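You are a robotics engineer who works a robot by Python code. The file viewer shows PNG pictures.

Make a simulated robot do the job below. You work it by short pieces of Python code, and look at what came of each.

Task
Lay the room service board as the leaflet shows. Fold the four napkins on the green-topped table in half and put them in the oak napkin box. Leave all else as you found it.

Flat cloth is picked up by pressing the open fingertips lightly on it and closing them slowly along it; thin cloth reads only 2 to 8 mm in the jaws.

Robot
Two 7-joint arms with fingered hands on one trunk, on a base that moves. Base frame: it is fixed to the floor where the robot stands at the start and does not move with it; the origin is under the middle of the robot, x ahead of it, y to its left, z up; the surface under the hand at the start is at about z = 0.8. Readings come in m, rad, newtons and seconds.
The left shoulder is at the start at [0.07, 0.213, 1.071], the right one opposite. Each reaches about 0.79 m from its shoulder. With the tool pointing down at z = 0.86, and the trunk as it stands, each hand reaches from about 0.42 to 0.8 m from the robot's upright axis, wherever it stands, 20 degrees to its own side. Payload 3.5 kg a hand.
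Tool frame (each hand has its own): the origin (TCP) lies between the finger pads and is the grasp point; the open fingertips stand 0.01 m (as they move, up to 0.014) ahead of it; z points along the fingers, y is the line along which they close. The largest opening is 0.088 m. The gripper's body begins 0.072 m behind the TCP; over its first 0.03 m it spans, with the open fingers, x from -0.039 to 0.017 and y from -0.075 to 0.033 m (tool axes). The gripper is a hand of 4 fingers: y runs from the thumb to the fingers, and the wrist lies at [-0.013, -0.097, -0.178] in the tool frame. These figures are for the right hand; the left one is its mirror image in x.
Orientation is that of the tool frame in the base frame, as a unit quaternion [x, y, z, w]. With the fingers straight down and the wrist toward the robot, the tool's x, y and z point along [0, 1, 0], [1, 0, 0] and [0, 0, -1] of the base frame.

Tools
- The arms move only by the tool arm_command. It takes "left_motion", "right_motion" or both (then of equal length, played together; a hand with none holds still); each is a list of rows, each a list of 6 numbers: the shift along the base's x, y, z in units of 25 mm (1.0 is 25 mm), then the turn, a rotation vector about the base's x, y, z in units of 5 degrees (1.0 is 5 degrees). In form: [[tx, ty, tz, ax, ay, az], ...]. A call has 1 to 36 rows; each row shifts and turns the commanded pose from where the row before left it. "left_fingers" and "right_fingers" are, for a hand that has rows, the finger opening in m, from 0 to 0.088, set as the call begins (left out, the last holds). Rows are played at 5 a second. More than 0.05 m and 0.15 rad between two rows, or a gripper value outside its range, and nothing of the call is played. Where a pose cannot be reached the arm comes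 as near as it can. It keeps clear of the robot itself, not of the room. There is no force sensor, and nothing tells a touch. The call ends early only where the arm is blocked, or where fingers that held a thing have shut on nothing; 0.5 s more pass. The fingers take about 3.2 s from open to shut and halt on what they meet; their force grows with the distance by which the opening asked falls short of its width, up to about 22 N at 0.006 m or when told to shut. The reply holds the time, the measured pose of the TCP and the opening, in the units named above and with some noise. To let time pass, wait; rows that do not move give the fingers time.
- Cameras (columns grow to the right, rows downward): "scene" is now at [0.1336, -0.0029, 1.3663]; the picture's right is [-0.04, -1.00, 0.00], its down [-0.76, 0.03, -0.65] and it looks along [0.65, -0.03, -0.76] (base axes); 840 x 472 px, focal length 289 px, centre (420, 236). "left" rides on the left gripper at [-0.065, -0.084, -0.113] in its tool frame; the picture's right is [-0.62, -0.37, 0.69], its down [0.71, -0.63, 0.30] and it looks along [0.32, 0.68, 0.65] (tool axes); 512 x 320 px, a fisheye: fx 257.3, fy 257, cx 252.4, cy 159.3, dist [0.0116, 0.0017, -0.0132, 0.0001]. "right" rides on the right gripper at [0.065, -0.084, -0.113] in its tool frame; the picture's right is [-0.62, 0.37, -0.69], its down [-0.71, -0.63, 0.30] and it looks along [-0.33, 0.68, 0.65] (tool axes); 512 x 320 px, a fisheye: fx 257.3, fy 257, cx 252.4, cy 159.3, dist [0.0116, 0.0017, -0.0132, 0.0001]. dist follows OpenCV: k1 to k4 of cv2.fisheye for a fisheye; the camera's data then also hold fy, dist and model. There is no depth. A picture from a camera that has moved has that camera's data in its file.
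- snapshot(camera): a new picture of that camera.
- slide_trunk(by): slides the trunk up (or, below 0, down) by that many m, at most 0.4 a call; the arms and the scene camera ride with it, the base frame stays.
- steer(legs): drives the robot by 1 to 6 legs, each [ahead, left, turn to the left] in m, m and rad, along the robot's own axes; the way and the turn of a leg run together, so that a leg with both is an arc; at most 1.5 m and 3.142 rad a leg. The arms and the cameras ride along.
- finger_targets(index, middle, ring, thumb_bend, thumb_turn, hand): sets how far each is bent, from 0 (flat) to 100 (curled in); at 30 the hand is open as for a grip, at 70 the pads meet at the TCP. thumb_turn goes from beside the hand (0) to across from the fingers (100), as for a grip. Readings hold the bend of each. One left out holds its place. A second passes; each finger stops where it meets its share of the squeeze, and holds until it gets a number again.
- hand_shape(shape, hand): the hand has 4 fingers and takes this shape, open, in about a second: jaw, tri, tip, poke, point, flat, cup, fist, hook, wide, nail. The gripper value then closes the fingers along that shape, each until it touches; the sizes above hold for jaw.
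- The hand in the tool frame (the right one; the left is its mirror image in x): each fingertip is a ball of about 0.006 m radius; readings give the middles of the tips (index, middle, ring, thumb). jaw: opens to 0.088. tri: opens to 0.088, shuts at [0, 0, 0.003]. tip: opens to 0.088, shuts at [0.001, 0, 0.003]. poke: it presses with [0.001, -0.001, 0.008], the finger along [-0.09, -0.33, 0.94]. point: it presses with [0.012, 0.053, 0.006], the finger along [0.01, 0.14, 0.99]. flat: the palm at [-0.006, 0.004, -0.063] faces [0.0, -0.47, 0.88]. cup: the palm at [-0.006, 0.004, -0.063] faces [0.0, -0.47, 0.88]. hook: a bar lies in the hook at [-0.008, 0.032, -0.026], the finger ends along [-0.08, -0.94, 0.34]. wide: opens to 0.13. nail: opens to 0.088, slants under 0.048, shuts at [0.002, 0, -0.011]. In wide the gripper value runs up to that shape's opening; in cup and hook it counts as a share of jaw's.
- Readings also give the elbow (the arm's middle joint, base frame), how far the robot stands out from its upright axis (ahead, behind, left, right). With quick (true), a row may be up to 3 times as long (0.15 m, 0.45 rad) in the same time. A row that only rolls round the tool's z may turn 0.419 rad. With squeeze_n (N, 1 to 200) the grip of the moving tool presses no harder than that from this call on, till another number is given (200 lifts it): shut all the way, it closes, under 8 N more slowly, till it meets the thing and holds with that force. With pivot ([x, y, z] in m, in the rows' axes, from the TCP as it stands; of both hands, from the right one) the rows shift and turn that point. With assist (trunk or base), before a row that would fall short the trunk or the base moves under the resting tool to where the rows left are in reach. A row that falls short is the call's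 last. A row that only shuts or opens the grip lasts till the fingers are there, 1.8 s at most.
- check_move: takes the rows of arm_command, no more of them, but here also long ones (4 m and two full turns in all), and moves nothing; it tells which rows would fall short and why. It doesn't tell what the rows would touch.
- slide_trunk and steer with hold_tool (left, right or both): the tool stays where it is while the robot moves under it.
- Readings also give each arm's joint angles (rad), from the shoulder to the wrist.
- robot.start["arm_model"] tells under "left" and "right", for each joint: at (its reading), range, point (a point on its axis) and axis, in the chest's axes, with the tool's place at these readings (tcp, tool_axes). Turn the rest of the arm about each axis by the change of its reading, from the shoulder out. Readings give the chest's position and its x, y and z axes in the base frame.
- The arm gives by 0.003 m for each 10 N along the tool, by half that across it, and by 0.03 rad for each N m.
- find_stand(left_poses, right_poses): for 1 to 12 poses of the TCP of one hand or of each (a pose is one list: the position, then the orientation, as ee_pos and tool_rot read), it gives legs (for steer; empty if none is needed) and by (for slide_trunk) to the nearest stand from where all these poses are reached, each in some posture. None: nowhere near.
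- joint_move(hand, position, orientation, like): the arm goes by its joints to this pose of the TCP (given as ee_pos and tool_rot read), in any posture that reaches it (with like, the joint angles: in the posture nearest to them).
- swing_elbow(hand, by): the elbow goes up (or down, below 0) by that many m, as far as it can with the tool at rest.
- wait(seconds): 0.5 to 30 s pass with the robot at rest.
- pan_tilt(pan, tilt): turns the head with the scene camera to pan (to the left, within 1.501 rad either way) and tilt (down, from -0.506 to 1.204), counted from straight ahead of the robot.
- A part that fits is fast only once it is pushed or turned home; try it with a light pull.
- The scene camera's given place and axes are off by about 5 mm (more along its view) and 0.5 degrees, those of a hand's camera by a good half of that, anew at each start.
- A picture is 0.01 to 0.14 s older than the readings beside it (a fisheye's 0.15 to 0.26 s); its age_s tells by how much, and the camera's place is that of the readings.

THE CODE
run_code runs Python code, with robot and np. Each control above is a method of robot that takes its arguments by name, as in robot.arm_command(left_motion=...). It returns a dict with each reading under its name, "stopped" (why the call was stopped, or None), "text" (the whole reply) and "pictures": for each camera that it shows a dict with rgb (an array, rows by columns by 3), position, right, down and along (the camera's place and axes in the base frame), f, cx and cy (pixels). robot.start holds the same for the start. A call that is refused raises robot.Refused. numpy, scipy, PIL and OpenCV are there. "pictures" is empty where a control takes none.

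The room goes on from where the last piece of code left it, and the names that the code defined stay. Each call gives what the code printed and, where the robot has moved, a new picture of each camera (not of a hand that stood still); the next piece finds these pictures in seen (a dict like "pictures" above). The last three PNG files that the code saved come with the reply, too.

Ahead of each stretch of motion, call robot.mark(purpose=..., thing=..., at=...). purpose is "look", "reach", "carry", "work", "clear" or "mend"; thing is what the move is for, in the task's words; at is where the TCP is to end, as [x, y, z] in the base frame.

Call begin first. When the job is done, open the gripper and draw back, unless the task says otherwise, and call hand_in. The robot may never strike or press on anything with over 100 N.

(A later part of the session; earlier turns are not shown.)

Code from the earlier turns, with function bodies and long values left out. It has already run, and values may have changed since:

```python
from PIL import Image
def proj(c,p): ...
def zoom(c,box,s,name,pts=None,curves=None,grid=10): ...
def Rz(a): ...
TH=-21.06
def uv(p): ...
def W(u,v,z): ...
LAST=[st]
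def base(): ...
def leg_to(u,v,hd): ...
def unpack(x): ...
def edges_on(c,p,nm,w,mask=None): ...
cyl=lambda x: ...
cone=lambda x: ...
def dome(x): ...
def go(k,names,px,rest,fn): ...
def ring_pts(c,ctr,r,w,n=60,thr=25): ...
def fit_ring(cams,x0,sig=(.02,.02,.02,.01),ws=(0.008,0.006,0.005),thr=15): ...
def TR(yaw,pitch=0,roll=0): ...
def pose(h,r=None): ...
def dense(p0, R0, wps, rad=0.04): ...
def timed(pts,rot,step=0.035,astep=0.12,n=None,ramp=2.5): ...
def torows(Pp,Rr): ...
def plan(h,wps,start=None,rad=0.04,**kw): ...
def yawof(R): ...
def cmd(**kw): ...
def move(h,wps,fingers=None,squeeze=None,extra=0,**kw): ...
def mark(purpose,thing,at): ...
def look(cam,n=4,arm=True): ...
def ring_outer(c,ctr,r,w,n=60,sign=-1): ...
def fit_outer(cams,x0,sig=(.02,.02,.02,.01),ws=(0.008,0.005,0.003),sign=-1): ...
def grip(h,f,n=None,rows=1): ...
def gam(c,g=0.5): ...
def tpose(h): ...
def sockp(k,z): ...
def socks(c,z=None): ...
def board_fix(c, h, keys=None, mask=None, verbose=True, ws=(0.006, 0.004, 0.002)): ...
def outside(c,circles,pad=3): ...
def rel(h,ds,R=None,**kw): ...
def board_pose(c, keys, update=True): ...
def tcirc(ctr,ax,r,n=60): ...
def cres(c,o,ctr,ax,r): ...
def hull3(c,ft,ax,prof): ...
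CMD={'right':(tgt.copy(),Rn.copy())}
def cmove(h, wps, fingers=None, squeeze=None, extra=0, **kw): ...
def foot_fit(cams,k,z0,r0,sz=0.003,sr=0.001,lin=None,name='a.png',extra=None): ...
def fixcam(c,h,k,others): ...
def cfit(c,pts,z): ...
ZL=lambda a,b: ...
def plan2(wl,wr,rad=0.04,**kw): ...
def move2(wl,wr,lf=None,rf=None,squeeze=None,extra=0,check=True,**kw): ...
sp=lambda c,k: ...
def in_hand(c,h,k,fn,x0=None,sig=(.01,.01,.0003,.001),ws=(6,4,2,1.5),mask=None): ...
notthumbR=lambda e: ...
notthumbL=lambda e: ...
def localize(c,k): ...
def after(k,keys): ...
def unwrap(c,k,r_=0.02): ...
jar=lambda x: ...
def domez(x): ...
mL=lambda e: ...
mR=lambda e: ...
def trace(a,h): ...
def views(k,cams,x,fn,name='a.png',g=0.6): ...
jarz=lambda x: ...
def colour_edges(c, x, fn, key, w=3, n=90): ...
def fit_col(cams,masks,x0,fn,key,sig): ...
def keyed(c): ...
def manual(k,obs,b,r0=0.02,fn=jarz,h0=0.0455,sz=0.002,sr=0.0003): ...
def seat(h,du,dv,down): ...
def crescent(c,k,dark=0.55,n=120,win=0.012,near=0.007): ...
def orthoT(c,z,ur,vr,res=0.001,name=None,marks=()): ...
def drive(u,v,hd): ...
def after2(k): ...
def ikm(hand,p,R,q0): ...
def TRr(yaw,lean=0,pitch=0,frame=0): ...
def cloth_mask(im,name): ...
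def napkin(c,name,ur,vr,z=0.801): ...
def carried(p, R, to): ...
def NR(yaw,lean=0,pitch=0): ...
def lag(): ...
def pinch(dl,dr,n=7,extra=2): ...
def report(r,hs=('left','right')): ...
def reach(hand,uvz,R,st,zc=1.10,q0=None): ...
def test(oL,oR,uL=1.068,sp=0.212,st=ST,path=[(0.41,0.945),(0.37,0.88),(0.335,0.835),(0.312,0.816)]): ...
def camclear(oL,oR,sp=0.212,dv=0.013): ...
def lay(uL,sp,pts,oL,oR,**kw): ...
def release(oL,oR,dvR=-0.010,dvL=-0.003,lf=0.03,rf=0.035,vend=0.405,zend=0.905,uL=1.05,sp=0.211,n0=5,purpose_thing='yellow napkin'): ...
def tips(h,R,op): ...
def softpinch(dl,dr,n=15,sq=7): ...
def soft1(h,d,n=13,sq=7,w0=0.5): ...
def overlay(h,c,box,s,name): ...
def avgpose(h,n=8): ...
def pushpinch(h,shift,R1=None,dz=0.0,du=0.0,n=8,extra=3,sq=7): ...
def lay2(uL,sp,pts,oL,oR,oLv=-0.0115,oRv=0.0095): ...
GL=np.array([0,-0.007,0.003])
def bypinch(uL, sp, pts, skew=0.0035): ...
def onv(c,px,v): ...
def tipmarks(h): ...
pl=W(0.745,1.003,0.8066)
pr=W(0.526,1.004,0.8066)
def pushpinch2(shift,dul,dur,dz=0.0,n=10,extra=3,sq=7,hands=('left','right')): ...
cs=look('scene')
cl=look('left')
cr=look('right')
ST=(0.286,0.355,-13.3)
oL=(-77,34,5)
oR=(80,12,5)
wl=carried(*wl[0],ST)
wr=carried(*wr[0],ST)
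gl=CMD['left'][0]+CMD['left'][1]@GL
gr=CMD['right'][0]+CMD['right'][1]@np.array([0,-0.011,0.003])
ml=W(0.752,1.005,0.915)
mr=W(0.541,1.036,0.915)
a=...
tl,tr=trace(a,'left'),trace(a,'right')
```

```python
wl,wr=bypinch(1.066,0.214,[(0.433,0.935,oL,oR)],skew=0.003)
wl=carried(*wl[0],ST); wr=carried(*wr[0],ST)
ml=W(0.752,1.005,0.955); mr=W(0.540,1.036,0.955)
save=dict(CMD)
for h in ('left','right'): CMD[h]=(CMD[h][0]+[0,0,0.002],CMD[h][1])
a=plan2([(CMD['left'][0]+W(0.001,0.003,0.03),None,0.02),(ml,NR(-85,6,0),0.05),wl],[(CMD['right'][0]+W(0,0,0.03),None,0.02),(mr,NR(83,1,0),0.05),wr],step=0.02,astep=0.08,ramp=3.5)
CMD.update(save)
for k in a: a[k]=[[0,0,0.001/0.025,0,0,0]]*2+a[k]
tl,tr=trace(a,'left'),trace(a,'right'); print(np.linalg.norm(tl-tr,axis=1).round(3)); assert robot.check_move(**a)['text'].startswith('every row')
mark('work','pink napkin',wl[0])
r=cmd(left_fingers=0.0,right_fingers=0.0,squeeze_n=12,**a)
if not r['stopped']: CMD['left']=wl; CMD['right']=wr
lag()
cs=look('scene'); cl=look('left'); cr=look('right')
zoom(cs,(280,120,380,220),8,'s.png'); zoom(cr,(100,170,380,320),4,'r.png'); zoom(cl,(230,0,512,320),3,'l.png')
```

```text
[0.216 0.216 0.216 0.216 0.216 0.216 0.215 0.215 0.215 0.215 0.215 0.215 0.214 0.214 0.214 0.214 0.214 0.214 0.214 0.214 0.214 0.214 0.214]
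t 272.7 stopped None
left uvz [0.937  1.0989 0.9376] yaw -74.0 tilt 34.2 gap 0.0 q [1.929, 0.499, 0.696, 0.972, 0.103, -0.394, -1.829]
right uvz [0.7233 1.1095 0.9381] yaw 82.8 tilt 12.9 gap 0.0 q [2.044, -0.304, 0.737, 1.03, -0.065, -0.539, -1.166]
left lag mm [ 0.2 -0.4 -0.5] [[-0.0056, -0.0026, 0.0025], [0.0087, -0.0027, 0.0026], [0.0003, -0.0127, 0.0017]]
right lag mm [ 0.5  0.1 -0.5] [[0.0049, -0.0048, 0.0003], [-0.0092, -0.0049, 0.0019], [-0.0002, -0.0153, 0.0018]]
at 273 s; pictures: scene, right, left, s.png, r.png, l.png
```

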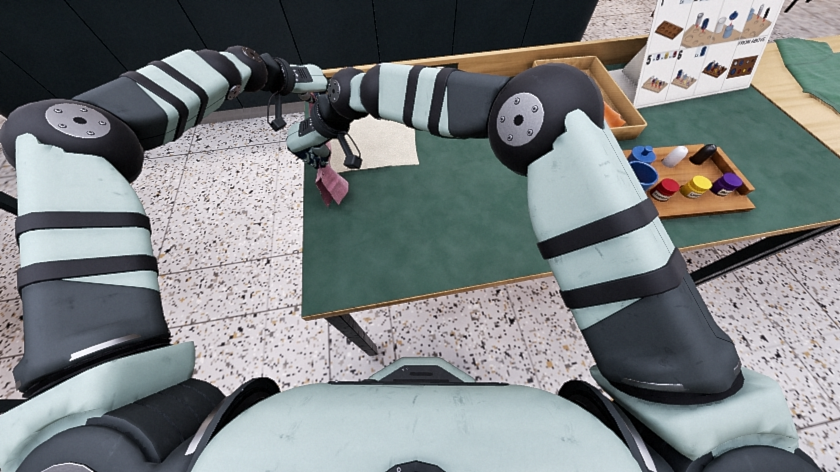

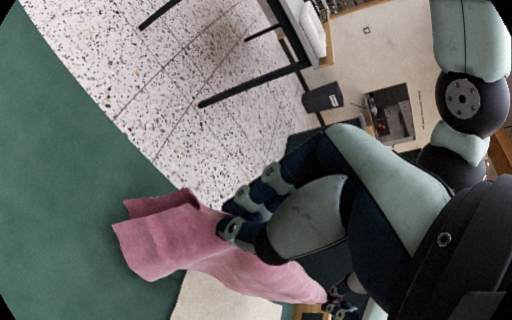

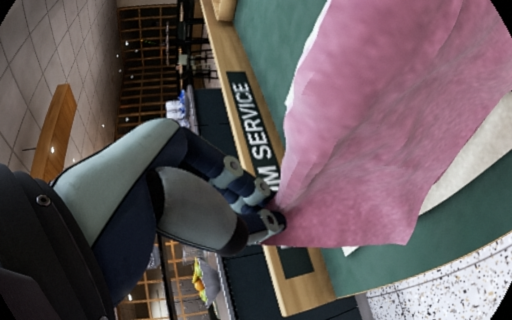

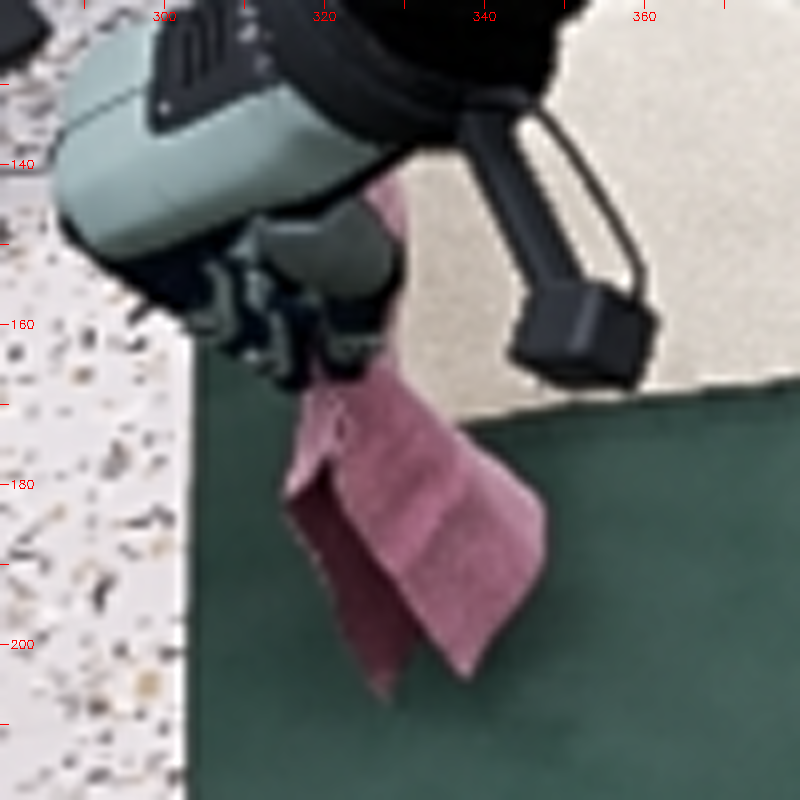

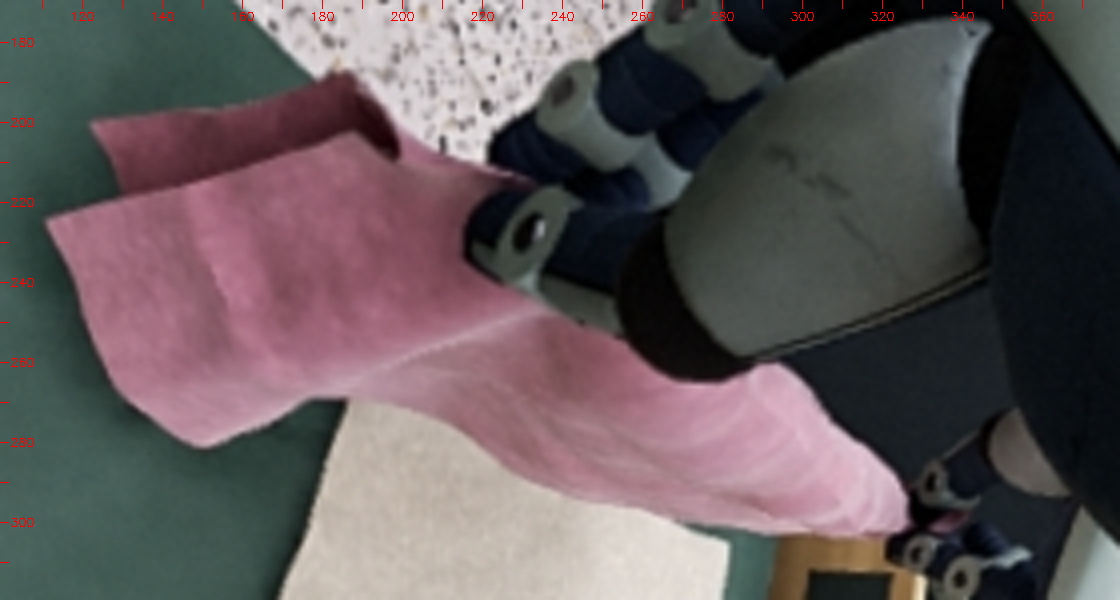

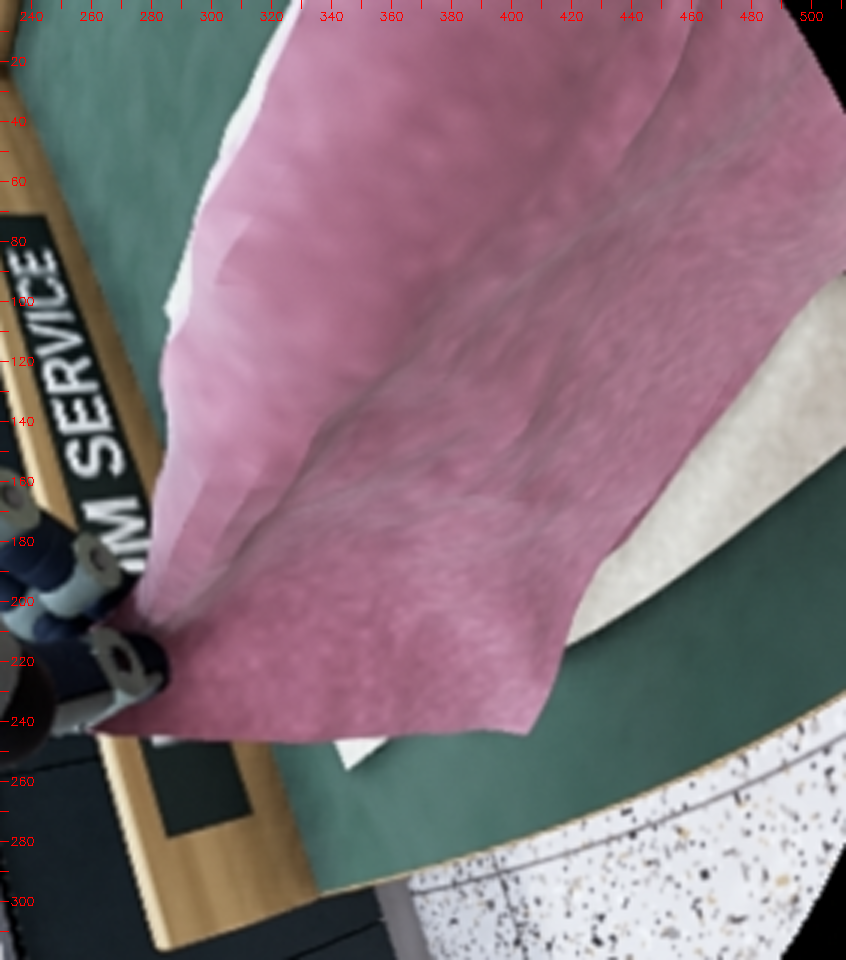

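```python
for oLx in [(-76,35,7),(-78,35,7),(-80,35,7)]:
    print(oLx,[round(camclear(oLx,o,0.214,0.02)[0],3) for o in [(80,12),(80,6),(82,4),(84,2)]], reach('left',(1.064,0.302,0.833),NR(*oLx),(0.286,0.36,-13.3))[0][3].round(2))
mark('carry','pink napkin',W(1.066,0.425,0.938))
r=drive(0.286,0.367,-13.3)
cs=look('scene'); cl=look('left'); cr=look('right')
zoom(cs,(280,120,420,230),7,'s.png'); zoom(cr,(80,110,380,320),4,'r.png'); zoom(cl,(230,0,512,320),3,'l.png')
```

```text
(-76, 35, 7) [np.float64(0.028), np.float64(0.024), np.float64(0.024), np.float64(0.023)] 0.52
(-78, 35, 7) [np.float64(0.031), np.float64(0.027), np.float64(0.027), np.float64(0.027)] 0.48
(-80, 35, 7) [np.float64(0.035), np.float64(0.032), np.float64(0.031), np.float64(0.031)] 0.43
leg [ 0.251 -0.587 -0.05 ] took 4.4 at [0.2961 0.3807] -13.09 None
t 277.1 stopped None
left uvz [1.0759 0.4504 0.9378] yaw -76.7 tilt 34.3 gap 0.0 q [1.929, 0.499, 0.696, 0.974, 0.103, -0.394, -1.827]
right uvz [0.8627 0.4713 0.9381] yaw 80.0 tilt 13.0 gap 0.0 q [2.046, -0.302, 0.737, 1.033, -0.065, -0.538, -1.166]
at 277 s; pictures: scene, right, left, s.png, r.png, l.png
```

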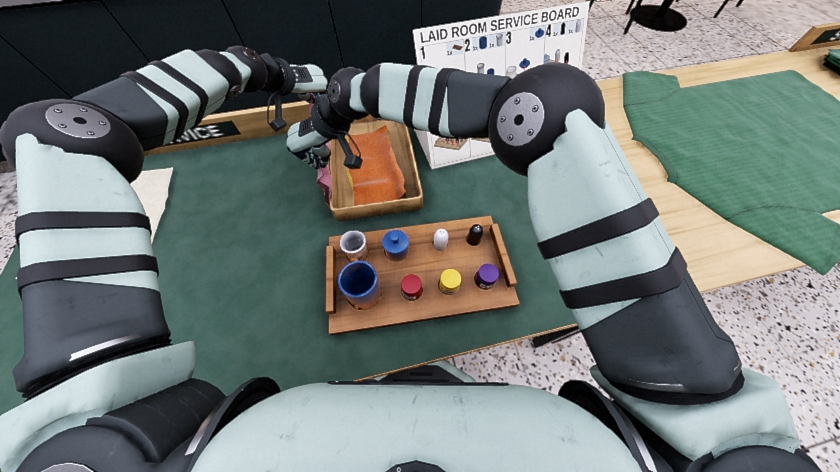

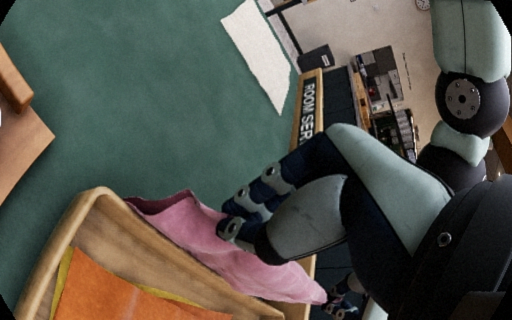

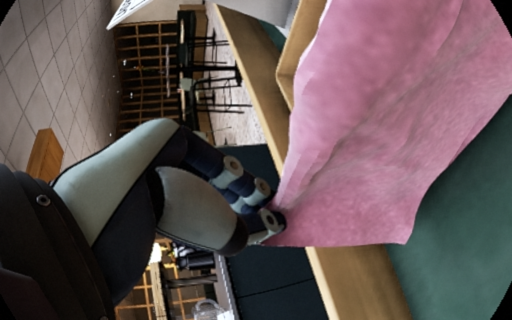

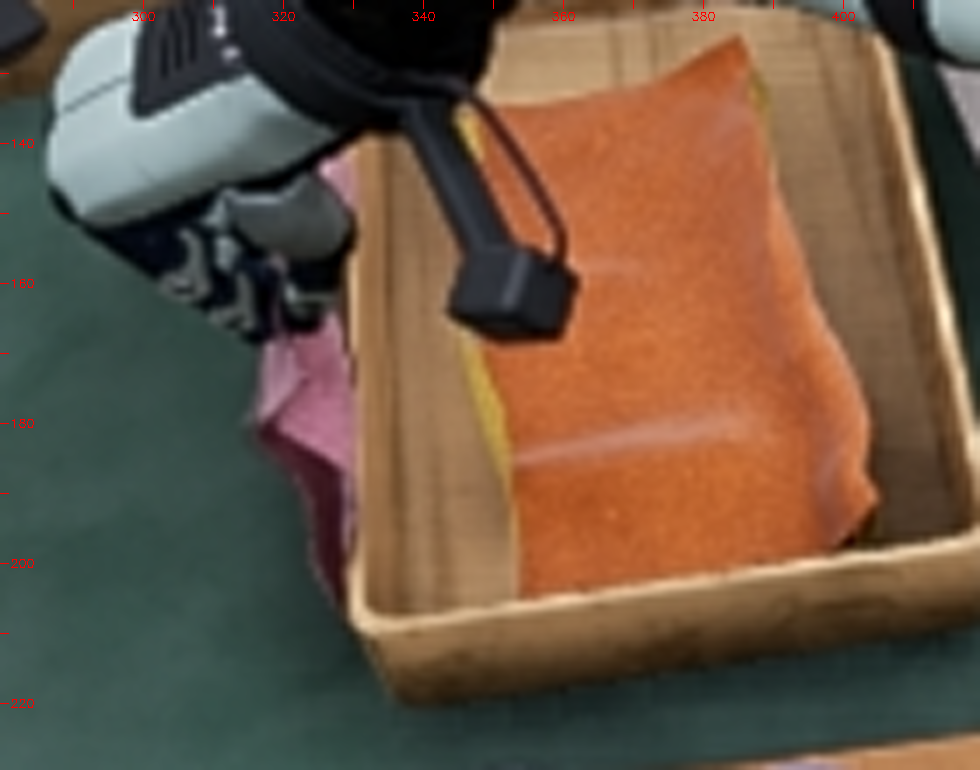

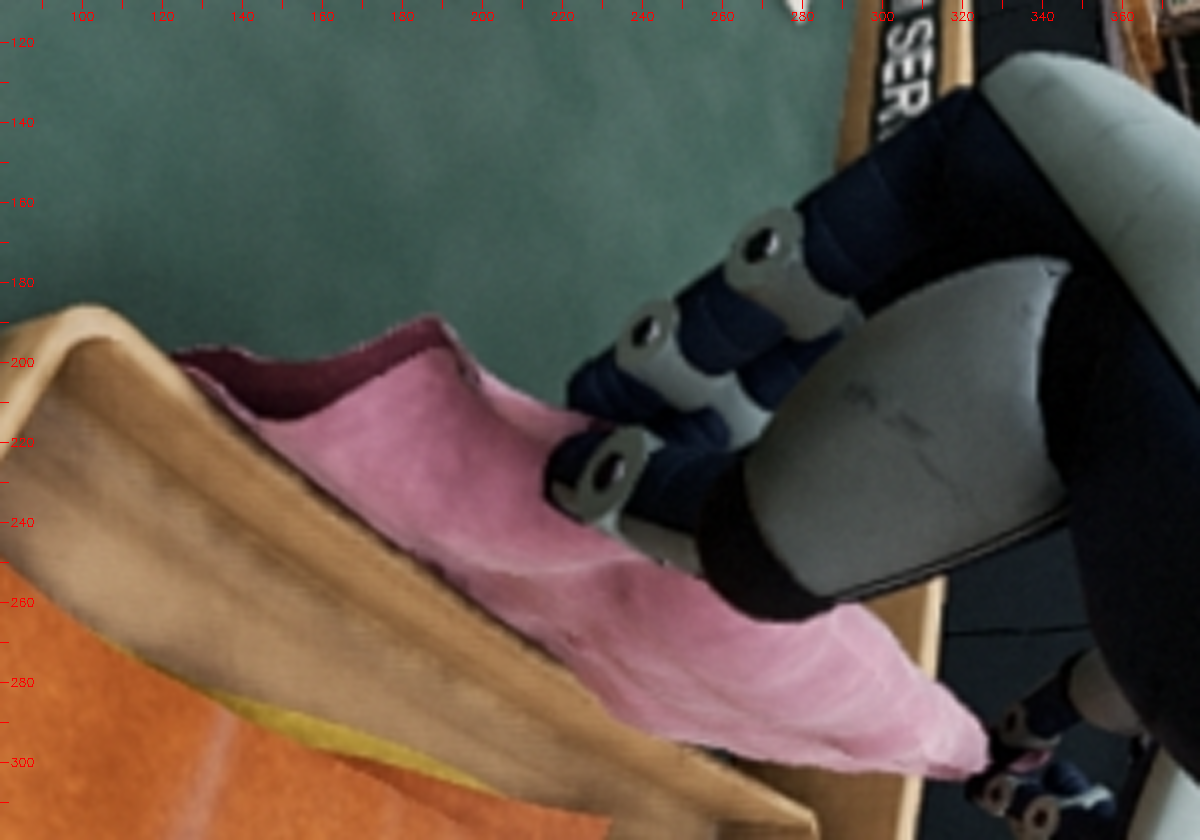

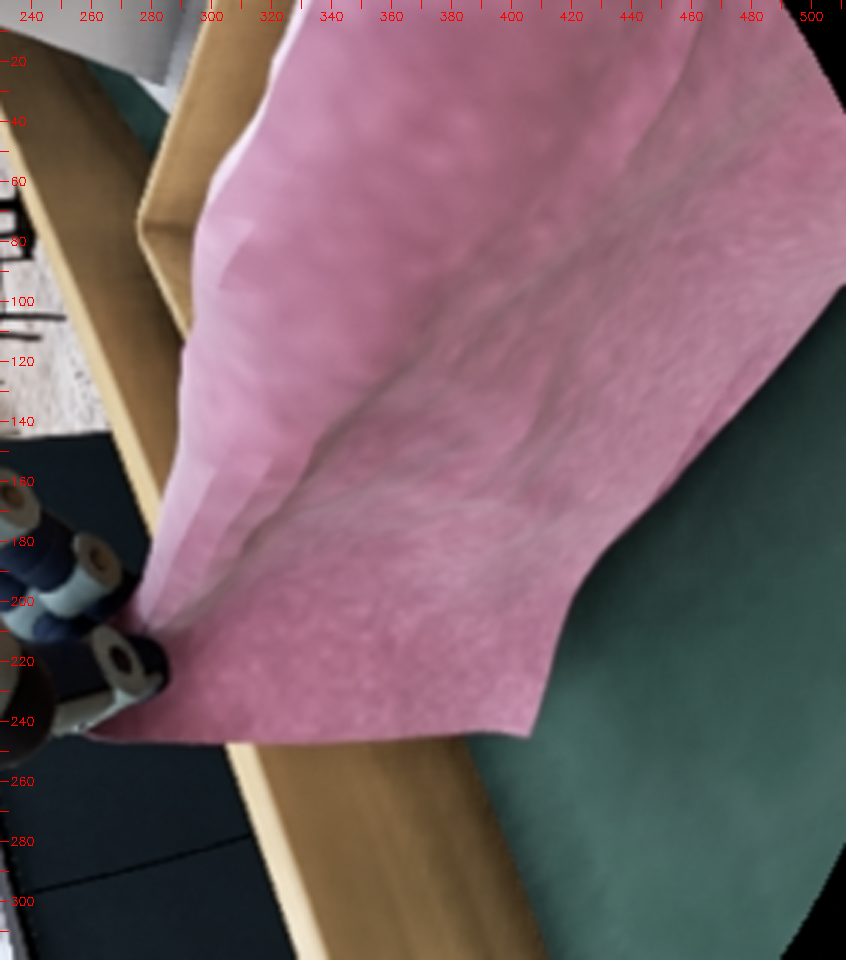

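```python
oL2=(-79,35,7); oR2=(81,5,0)
wl,wr=bypinch(1.067,0.215,[(0.425,0.923,oL,(81,6,3),0.03),(0.385,0.888,oL,oR2,0.03),(0.345,0.850,oL2,oR2,0.03),(0.317,0.831,oL2,oR2)],skew=0.003)
mark('carry','pink napkin',wl[-1][0])
r=move2(wl,wr,step=0.016,ramp=2.5); lag()
cs=look('scene'); cl=look('left'); cr=look('right')
orthoT(cs,0.818,(0.76,1.2),(0.2,0.52),0.0005,'o.png')
zoom(cr,(160,60,380,320),4,'r.png')
```

```text
t 281.2 stopped None
left uvz [1.0665 0.3078 0.8342] yaw -78.9 tilt 35.9 gap 0.0 q [1.607, 0.159, 0.735, 0.677, 0.009, -0.246, -1.735]
right uvz [0.8529 0.327  0.8343] yaw 81.0 tilt 5.1 gap 0.0 q [1.897, -0.082, 0.527, 1.127, -0.187, -0.614, -1.34]
left lag mm [-0.1  0.7 -0.1] [[-0.0056, -0.0026, 0.0025], [0.0087, -0.0027, 0.0026], [0.0003, -0.0127, 0.0017]]
right lag mm [-0.1 -0.9  0.3] [[0.0049, -0.0048, 0.0003], [-0.0092, -0.0049, 0.0019], [-0.0002, -0.0153, 0.0018]]
at 281 s; pictures: scene, right, left, o.png, r.png
```

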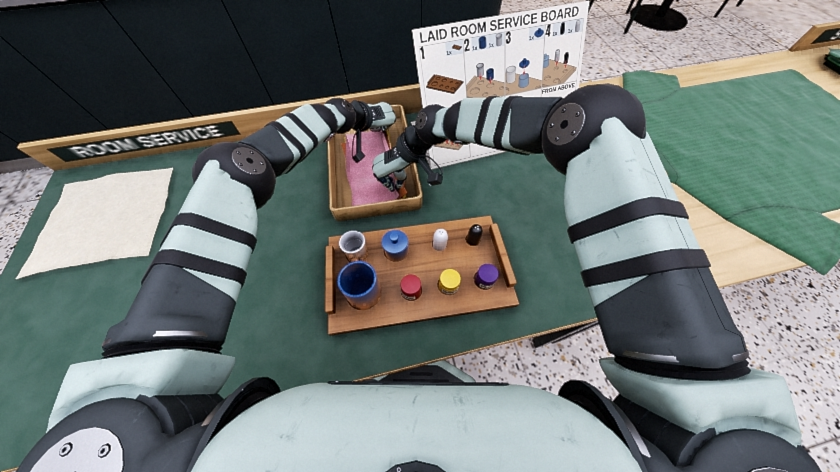

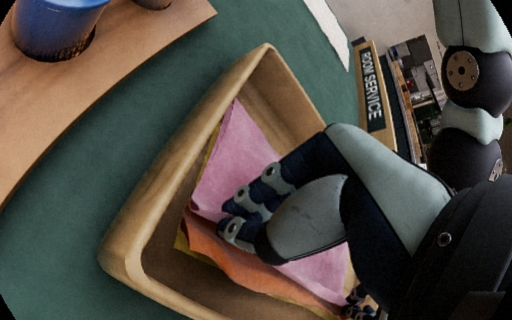

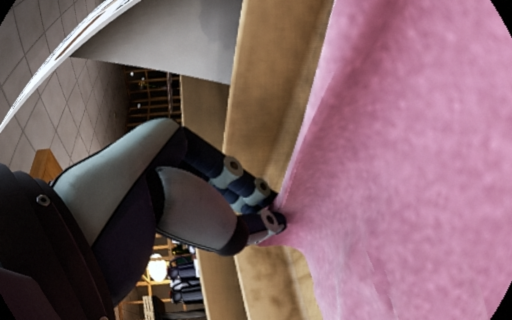

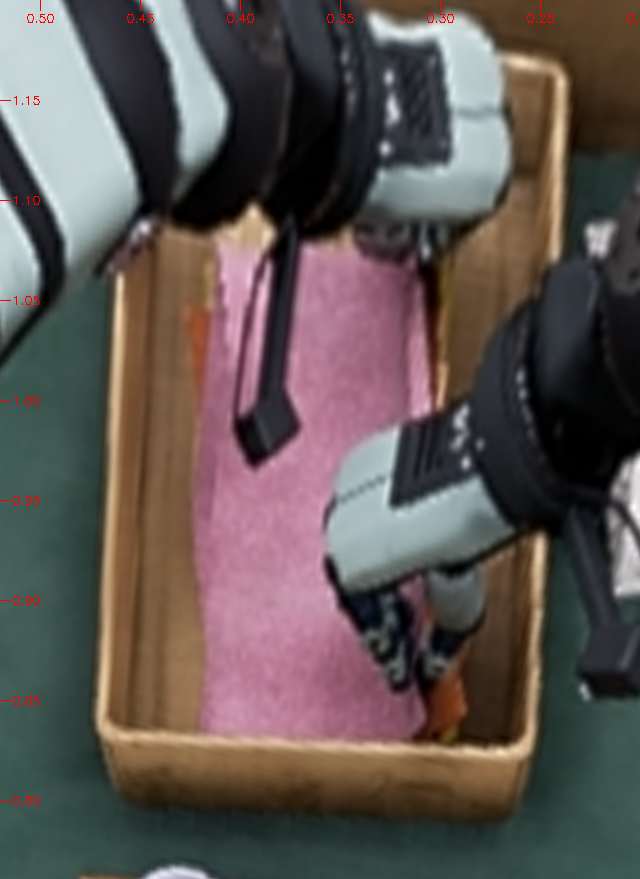

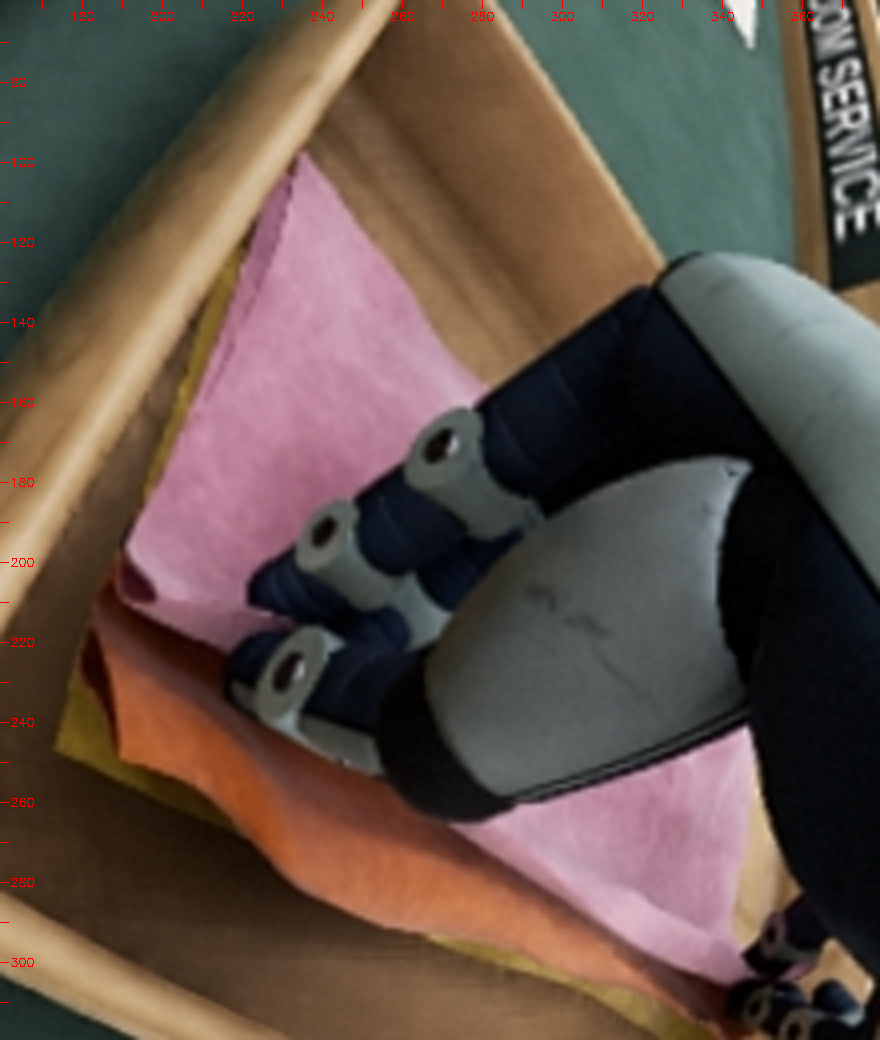

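```python
qR=np.array([1.7,-0.3,0.66,0.8,0.03,-0.6,-1.24]); qL=np.array([1.63,0.33,0.7,0.66,0.09,-0.93,-1.63])
for u0,v0 in [(0.19,0.98),(0.22,0.94),(0.25,0.905),(0.28,0.87)]:
    for hd in (0,6,12):
        st=(u0,v0,hd)
        e=[reach('right',(0.85,v,0.807),NR(82),st,q0=qR) for v in (1.006,1.038)]
        um=max([u for u in np.arange(0.80,1.07,0.02) if reach('left',(u,0.975,0.807),NR(-87),st,q0=qL)[1]<0.01] or [0])
        print(st,[(round(x[1],2),x[0][[1,3]].round(2).tolist()) for x in e],'left max u %.2f'%um)
```

```text
(0.19, 0.98, 0) [(np.float64(2.03), [-0.15, 0.29]), (np.float64(2.63), [-0.2, 0.29])] left max u 0.80
(0.19, 0.98, 6) [(np.float64(0.38), [-0.04, 0.29]), (np.float64(0.96), [-0.09, 0.29])] left max u 0.00
(0.19, 0.98, 12) [(np.float64(0.0), [0.19, 0.68]), (np.float64(0.0), [0.1, 0.56])] left max u 0.00
(0.22, 0.94, 0) [(np.float64(0.75), [-0.23, 0.29]), (np.float64(1.51), [-0.28, 0.29])] left max u 0.84
(0.22, 0.94, 6) [(np.float64(0.0), [-0.03, 0.62]), (np.float64(0.0), [-0.14, 0.39])] left max u 0.82
(0.22, 0.94, 12) [(np.float64(0.0), [0.16, 0.89]), (np.float64(0.0), [0.08, 0.79])] left max u 0.80
(0.25, 0.905, 0) [(np.float64(0.0), [-0.25, 0.48]), (np.float64(0.52), [-0.35, 0.29])] left max u 0.88
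(0.25, 0.905, 6) [(np.float64(0.0), [-0.05, 0.83]), (np.float64(0.0), [-0.14, 0.67])] left max u 0.86
(0.25, 0.905, 12) [(np.float64(0.0), [0.12, 1.04]), (np.float64(0.0), [0.04, 0.93])] left max u 0.84
(0.28, 0.87, 0) [(np.float64(0.0), [-0.26, 0.7]), (np.float64(0.3), [-0.36, 0.51])] left max u 0.90
(0.28, 0.87, 6) [(np.float64(0.0), [-0.09, 0.95]), (np.float64(0.0), [-0.18, 0.8])] left max u 0.88
(0.28, 0.87, 12) [(np.float64(0.0), [0.07, 1.14]), (np.float64(0.0), [-0.02, 1.02])] left max u 0.86
at 281 s; pictures: none, as the robot has not moved
```

```python
r=release((-80,22,2),(68,1),dvR=-0.008,dvL=-0.002,lf=0.035,rf=0.045,uL=1.035,sp=0.19,vend=0.385,zend=0.915,purpose_thing='pink napkin') if camclear((-80,22,2),(68,1),0.19,0.013)[0]>0.03 else release((-80,22,2),(68,1),dvR=-0.008,dvL=-0.002,lf=0.035,rf=0.045,uL=1.04,sp=0.21,vend=0.395,zend=0.915,purpose_thing='pink napkin')
cs=look('scene'); cl=look('left'); cr=look('right')
Image.fromarray(np.hstack([orthoT(c,0.82,(0.76,1.16),(0.22,0.5),0.0006)[1] for c in (cs,cl,cr)])).save('o.png')
zoom(cl,(250,0,512,320),3,'l.png')
```

```text
t 285.3 stopped None
left uvz [1.0346 0.3795 0.9152] yaw -80.1 tilt 22.2 gap 0.0346 q [1.888, 0.351, 0.754, 0.902, 0.23, -0.553, -1.735]
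right uvz [0.8449 0.392  0.9156] yaw 68.0 tilt 1.1 gap 0.0439 q [2.089, -0.157, 0.67, 1.21, -0.04, -0.564, -1.005]
at 285 s; pictures: scene, right, left, o.png, l.png
```

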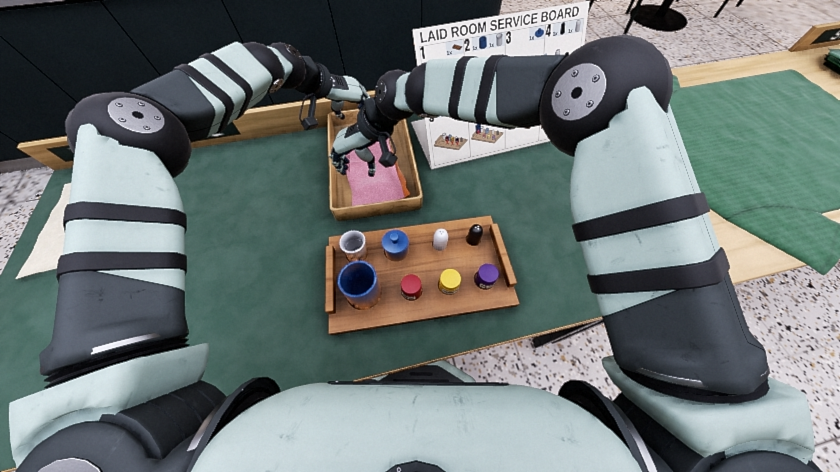

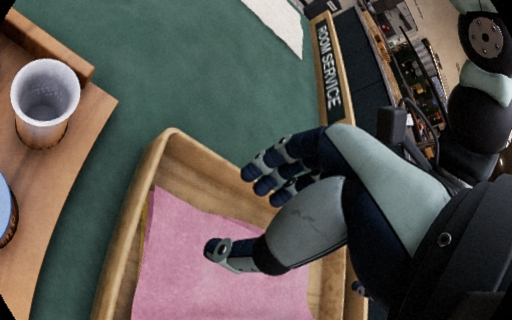

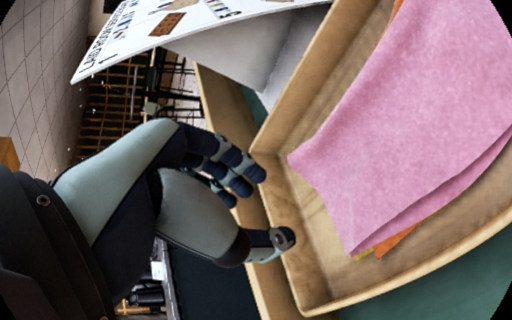

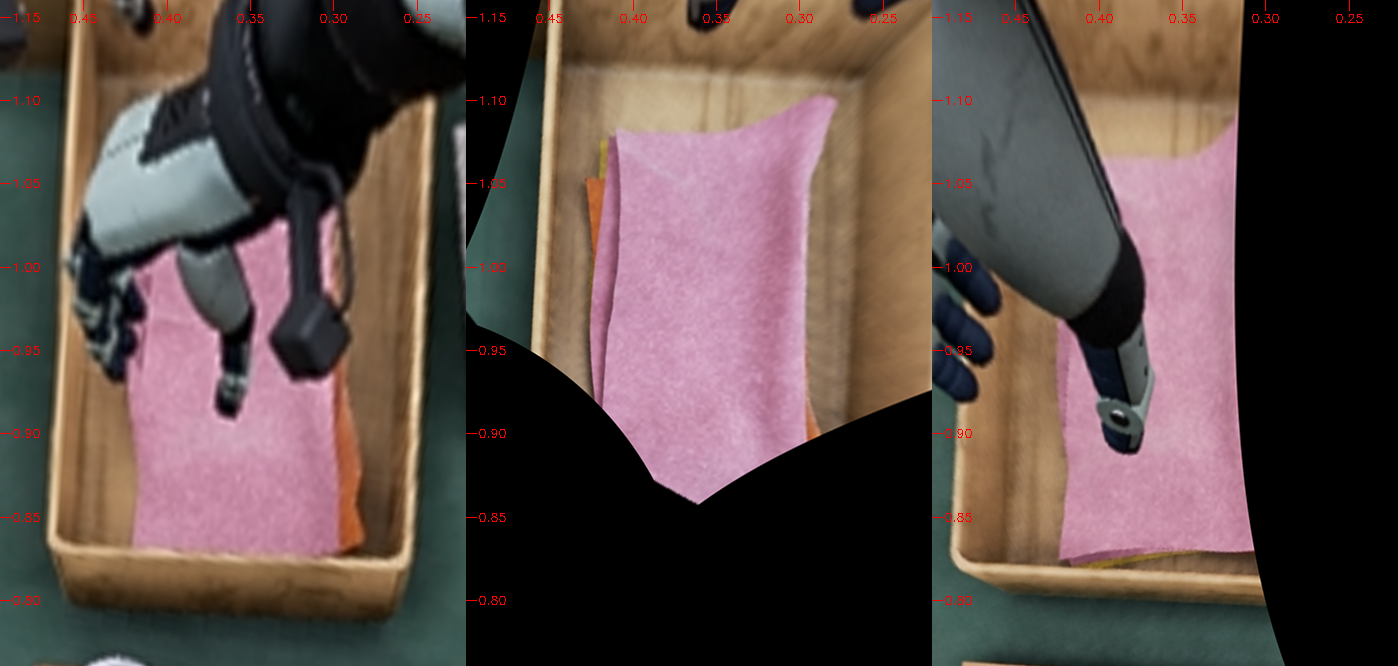

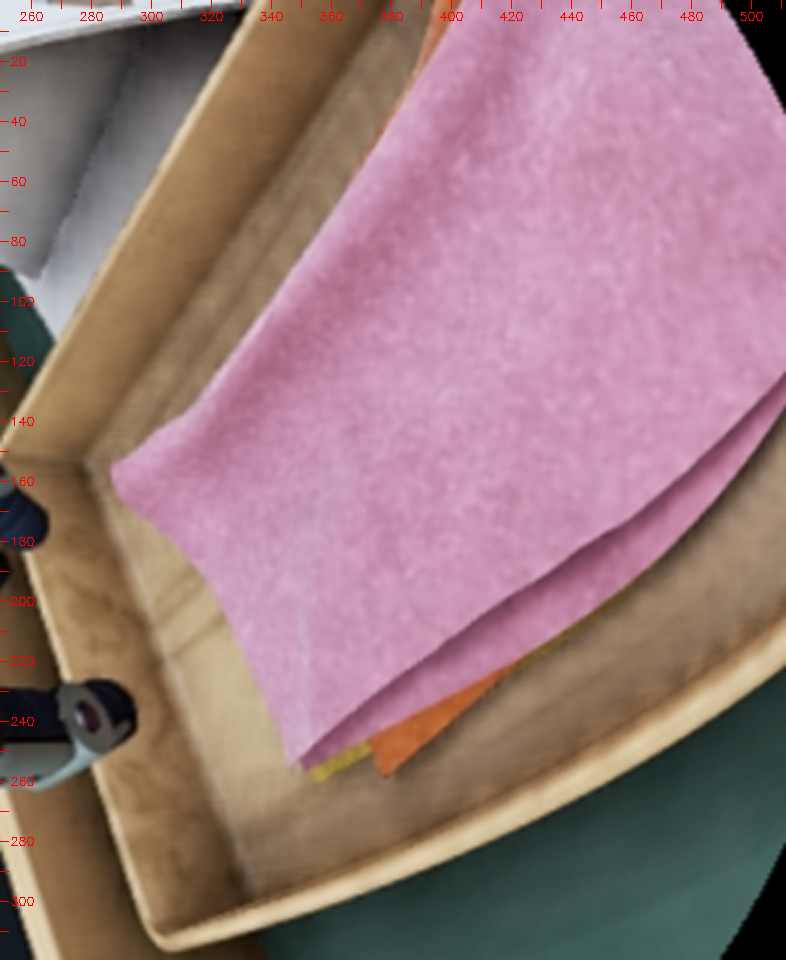

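```python
def leg_between(a,b):
    h=np.radians(TH+a[2]); dth=np.radians(b[2]-a[2]); d=Rz(TH+a[2]).T@(W(b[0],b[1],0)-W(a[0],a[1],0))
    if abs(dth)>1e-4:
        A=np.array([[np.sin(dth),-(1-np.cos(dth))],[1-np.cos(dth),np.sin(dth)]])/dth; d[:2]=np.linalg.solve(A,d[:2])
    return [float(d[0]),float(d[1]),float(dth)]
def stand(): return tuple(uv(base()))+(np.degrees(base()[2])-TH,)
def drive2(*sts):
    S=[stand()]+list(sts); lg=[leg_between(a,b) for a,b in zip(S,S[1:])]; t0=LAST[0]['t']
    r=robot.steer(legs=lg); LAST[0]=r; print(np.round(lg,3),'took',round(r['t']-t0,1),'at',np.round(stand(),4),r['stopped'])
    for h in ('left','right'): CMD[h]=tpose(h)
    report(r); return r
print(np.round(leg_to(0.278,0.866,2),4),np.round(leg_between(stand(),(0.278,0.866,2)),4))
mark('reach','white napkin',W(0.83,1.02,0.915))
r=drive2((0.278,0.60,-9),(0.278,0.866,2.5))
cs=look('scene'); cl=look('left'); cr=look('right')
Image.fromarray(np.hstack([orthoT(c,0.801,(0.77,1.13),(0.83,1.17),0.0007)[1] for c in (cs,cl,cr)])).save('o.png')
```

```text
[-0.0651  0.4827  0.2633] [-0.0651  0.4827  0.2633]
[[-0.06   0.212  0.071]
 [-0.015  0.266  0.201]] took 4.0 at [0.2766 0.873  2.2097] None
t 289.3 stopped None
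left uvz [0.9886 1.0675 0.915 ] yaw -64.7 tilt 22.2 gap 0.0346 q [1.888, 0.349, 0.754, 0.902, 0.23, -0.553, -1.733]
right uvz [0.8029 1.0297 0.9153] yaw 83.4 tilt 1.0 gap 0.0439 q [2.091, -0.155, 0.668, 1.213, -0.04, -0.564, -1.005]
at 289 s; pictures: scene, right, left, o.png
```

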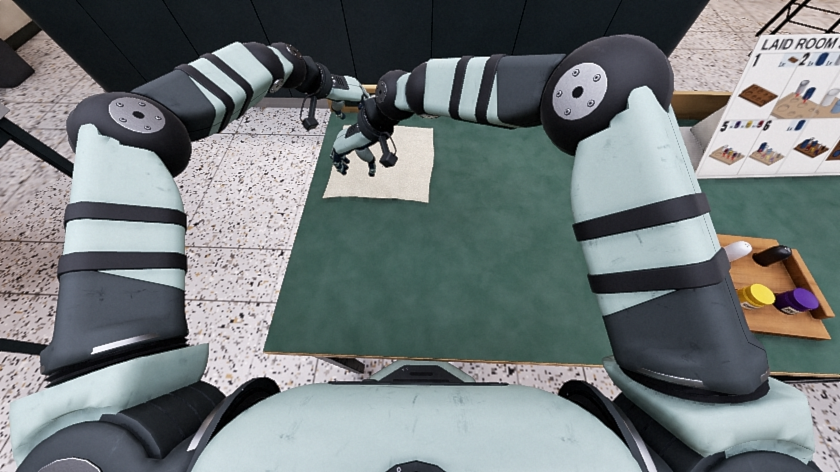

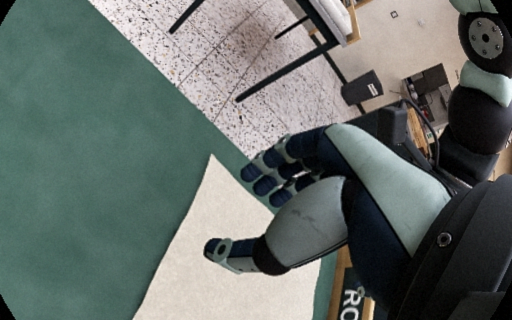

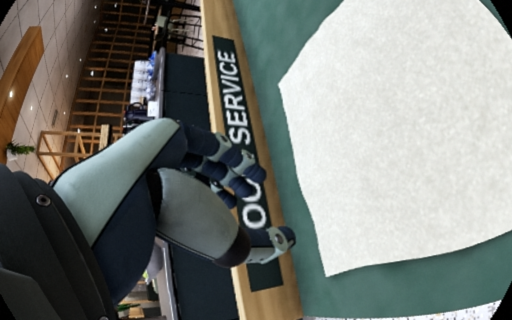

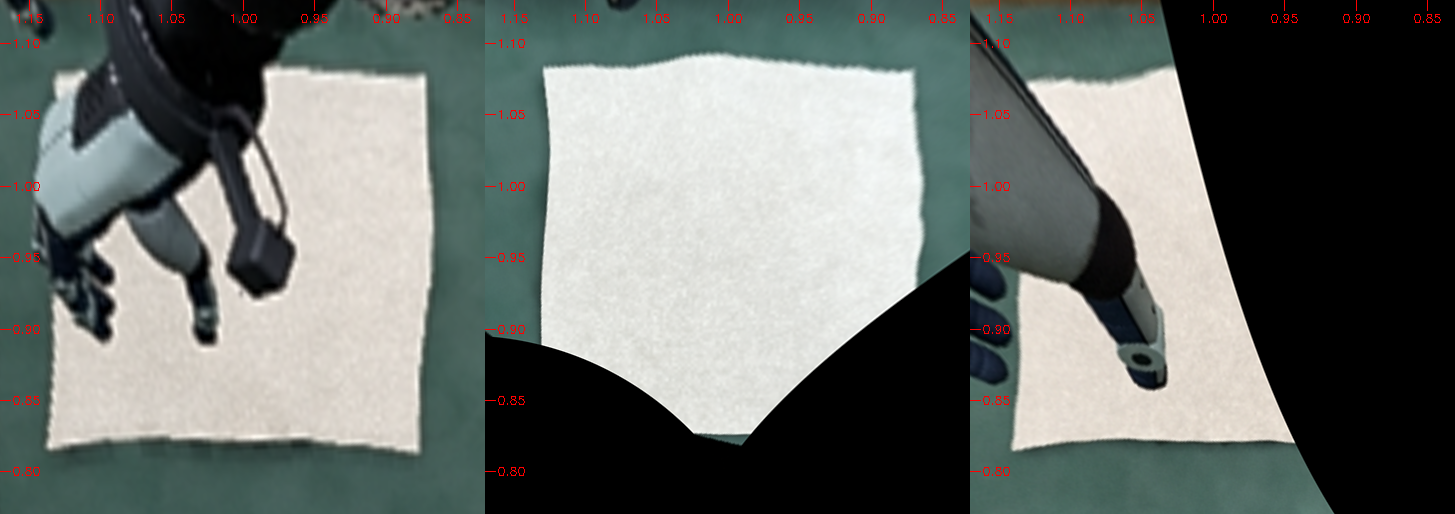

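```python
PR=(83,0,0); pr=W(0.845,1.010,0.8066)
a=plan2([(CMD['left'][0]+[0,0,1e-4],None)],[(W(0.825,1.018,0.865),None,0.03),(pr+[0,0,0.025],NR(*PR),0.015),(pr,None)],step=0.02,ramp=3)
t=robot.check_move(right_motion=a['right_motion']+[[*(NR(*PR)[:,1]*0.031/0.025),0,0,0]])['text']; print(t[:200]); assert t.startswith('every row')
mark('reach','white napkin',pr)
r=cmd(right_motion=a['right_motion']+[[0]*6]); CMD['right']=(pr,NR(*PR)); lag()
cs=look('scene')
zoom(cs,(310,110,450,220),7,'s.png',pts=list(proj(cs,tipmarks('right'))))
orthoT(cs,0.806,(0.77,1.0),(0.83,1.17),0.0004,'o.png');
```

```text
every row is in reach
right fingertips at the last pose, as now bent (base frame): [[1.174, 0.691, 0.801], [1.187, 0.685, 0.802], [1.199, 0.678, 0.805], [1.152, 0.638, 0.802]]
t 291.4 stopped None
right uvz [0.8452 1.0108 0.8085] yaw 83.2 tilt 0.2 gap 0.0439 q [1.745, -0.204, 0.546, 0.866, -0.106, -0.62, -1.112]
left lag mm [-0.6  0.2  0.8] [[-0.0047, 0.0248, 0.003], [0.0093, 0.0227, 0.0031], [-0.0004, -0.0234, 0.0021]]
right lag mm [0.2 0.8 1.9] [[0.0053, 0.0274, 0.0035], [-0.0094, 0.0284, 0.0027], [0.0008, -0.0297, 0.0032]]
at 291 s; pictures: scene, right, s.png, o.png
```

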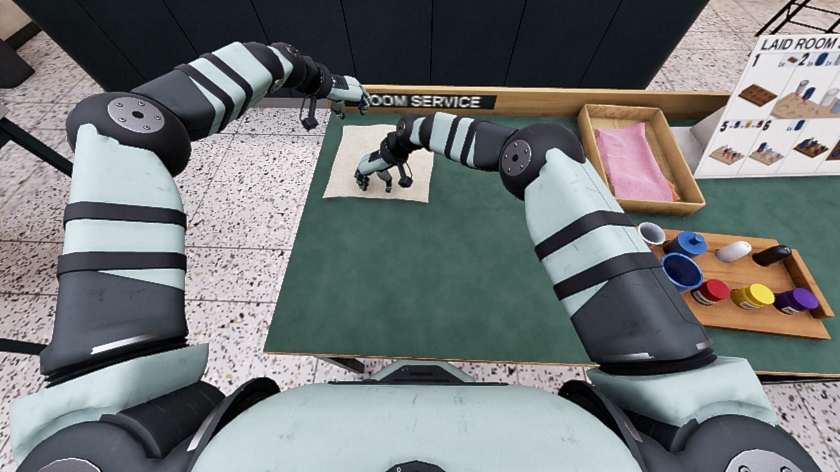

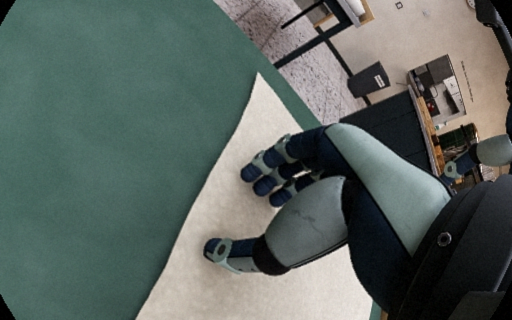

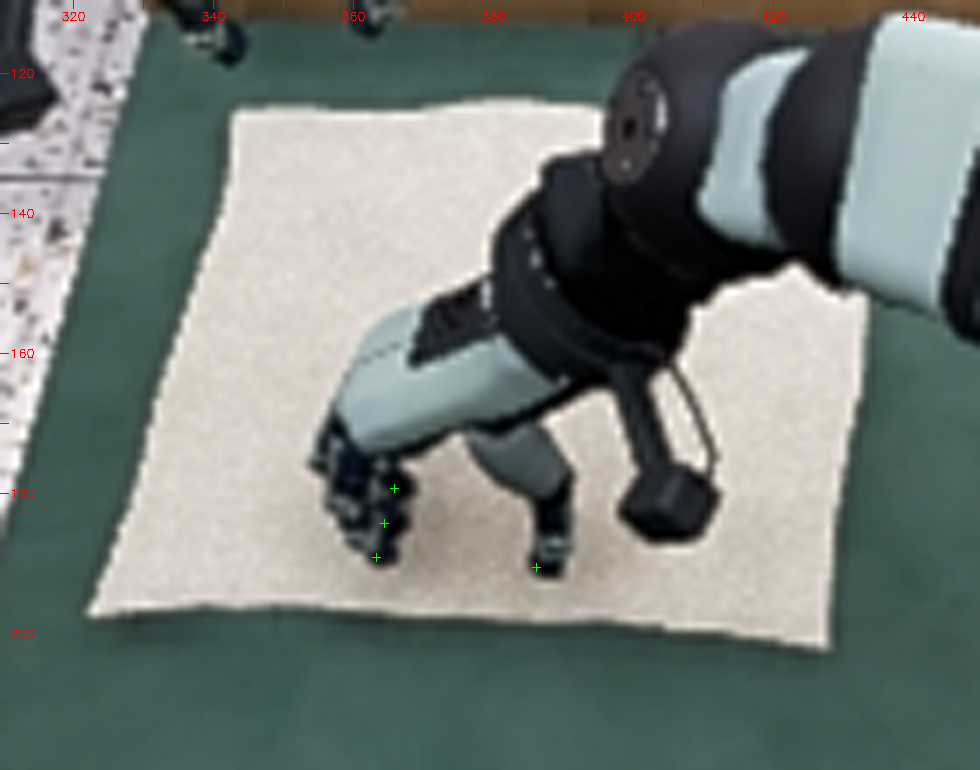

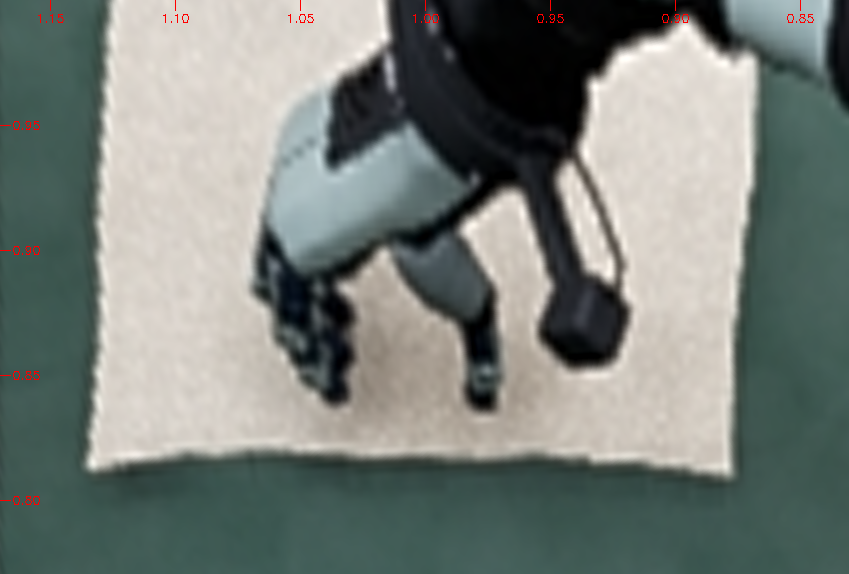

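```python
mark('work','white napkin',W(0.849,1.04,0.807))
r=pushpinch2(0.030,0,0.0,dz=0.0,hands=('right',))
cs=look('scene'); cr=look('right'); cl=look('left')
Image.fromarray(np.hstack([orthoT(c,0.801,(0.77,1.13),(0.83,1.17),0.0007)[1] for c in (cs,cl,cr)])).save('o.png')
zoom(cr,(170,130,310,280),5,'r.png');
```

```text
t 294.2 stopped None
right uvz [0.8498 1.0401 0.8085] yaw 83.2 tilt 0.3 gap 0.0017 q [1.662, -0.298, 0.546, 0.66, -0.077, -0.705, -1.089]
left lag mm [-0.4  0.3  0.4] [[-0.0047, 0.0248, 0.003], [0.0093, 0.0227, 0.0031], [-0.0004, -0.0234, 0.0021]]
right lag mm [1.2 0.4 1.9] [[0.0049, -0.0007, 0.0015], [-0.0095, -0.0009, 0.0029], [-0.0014, -0.0124, 0.0016]]
[54.0, 54.0, 54.0, 55.0, 100.0] [72.0, 72.0, 72.0, 63.0, 100.0]
at 294 s; pictures: scene, right, o.png, r.png
```

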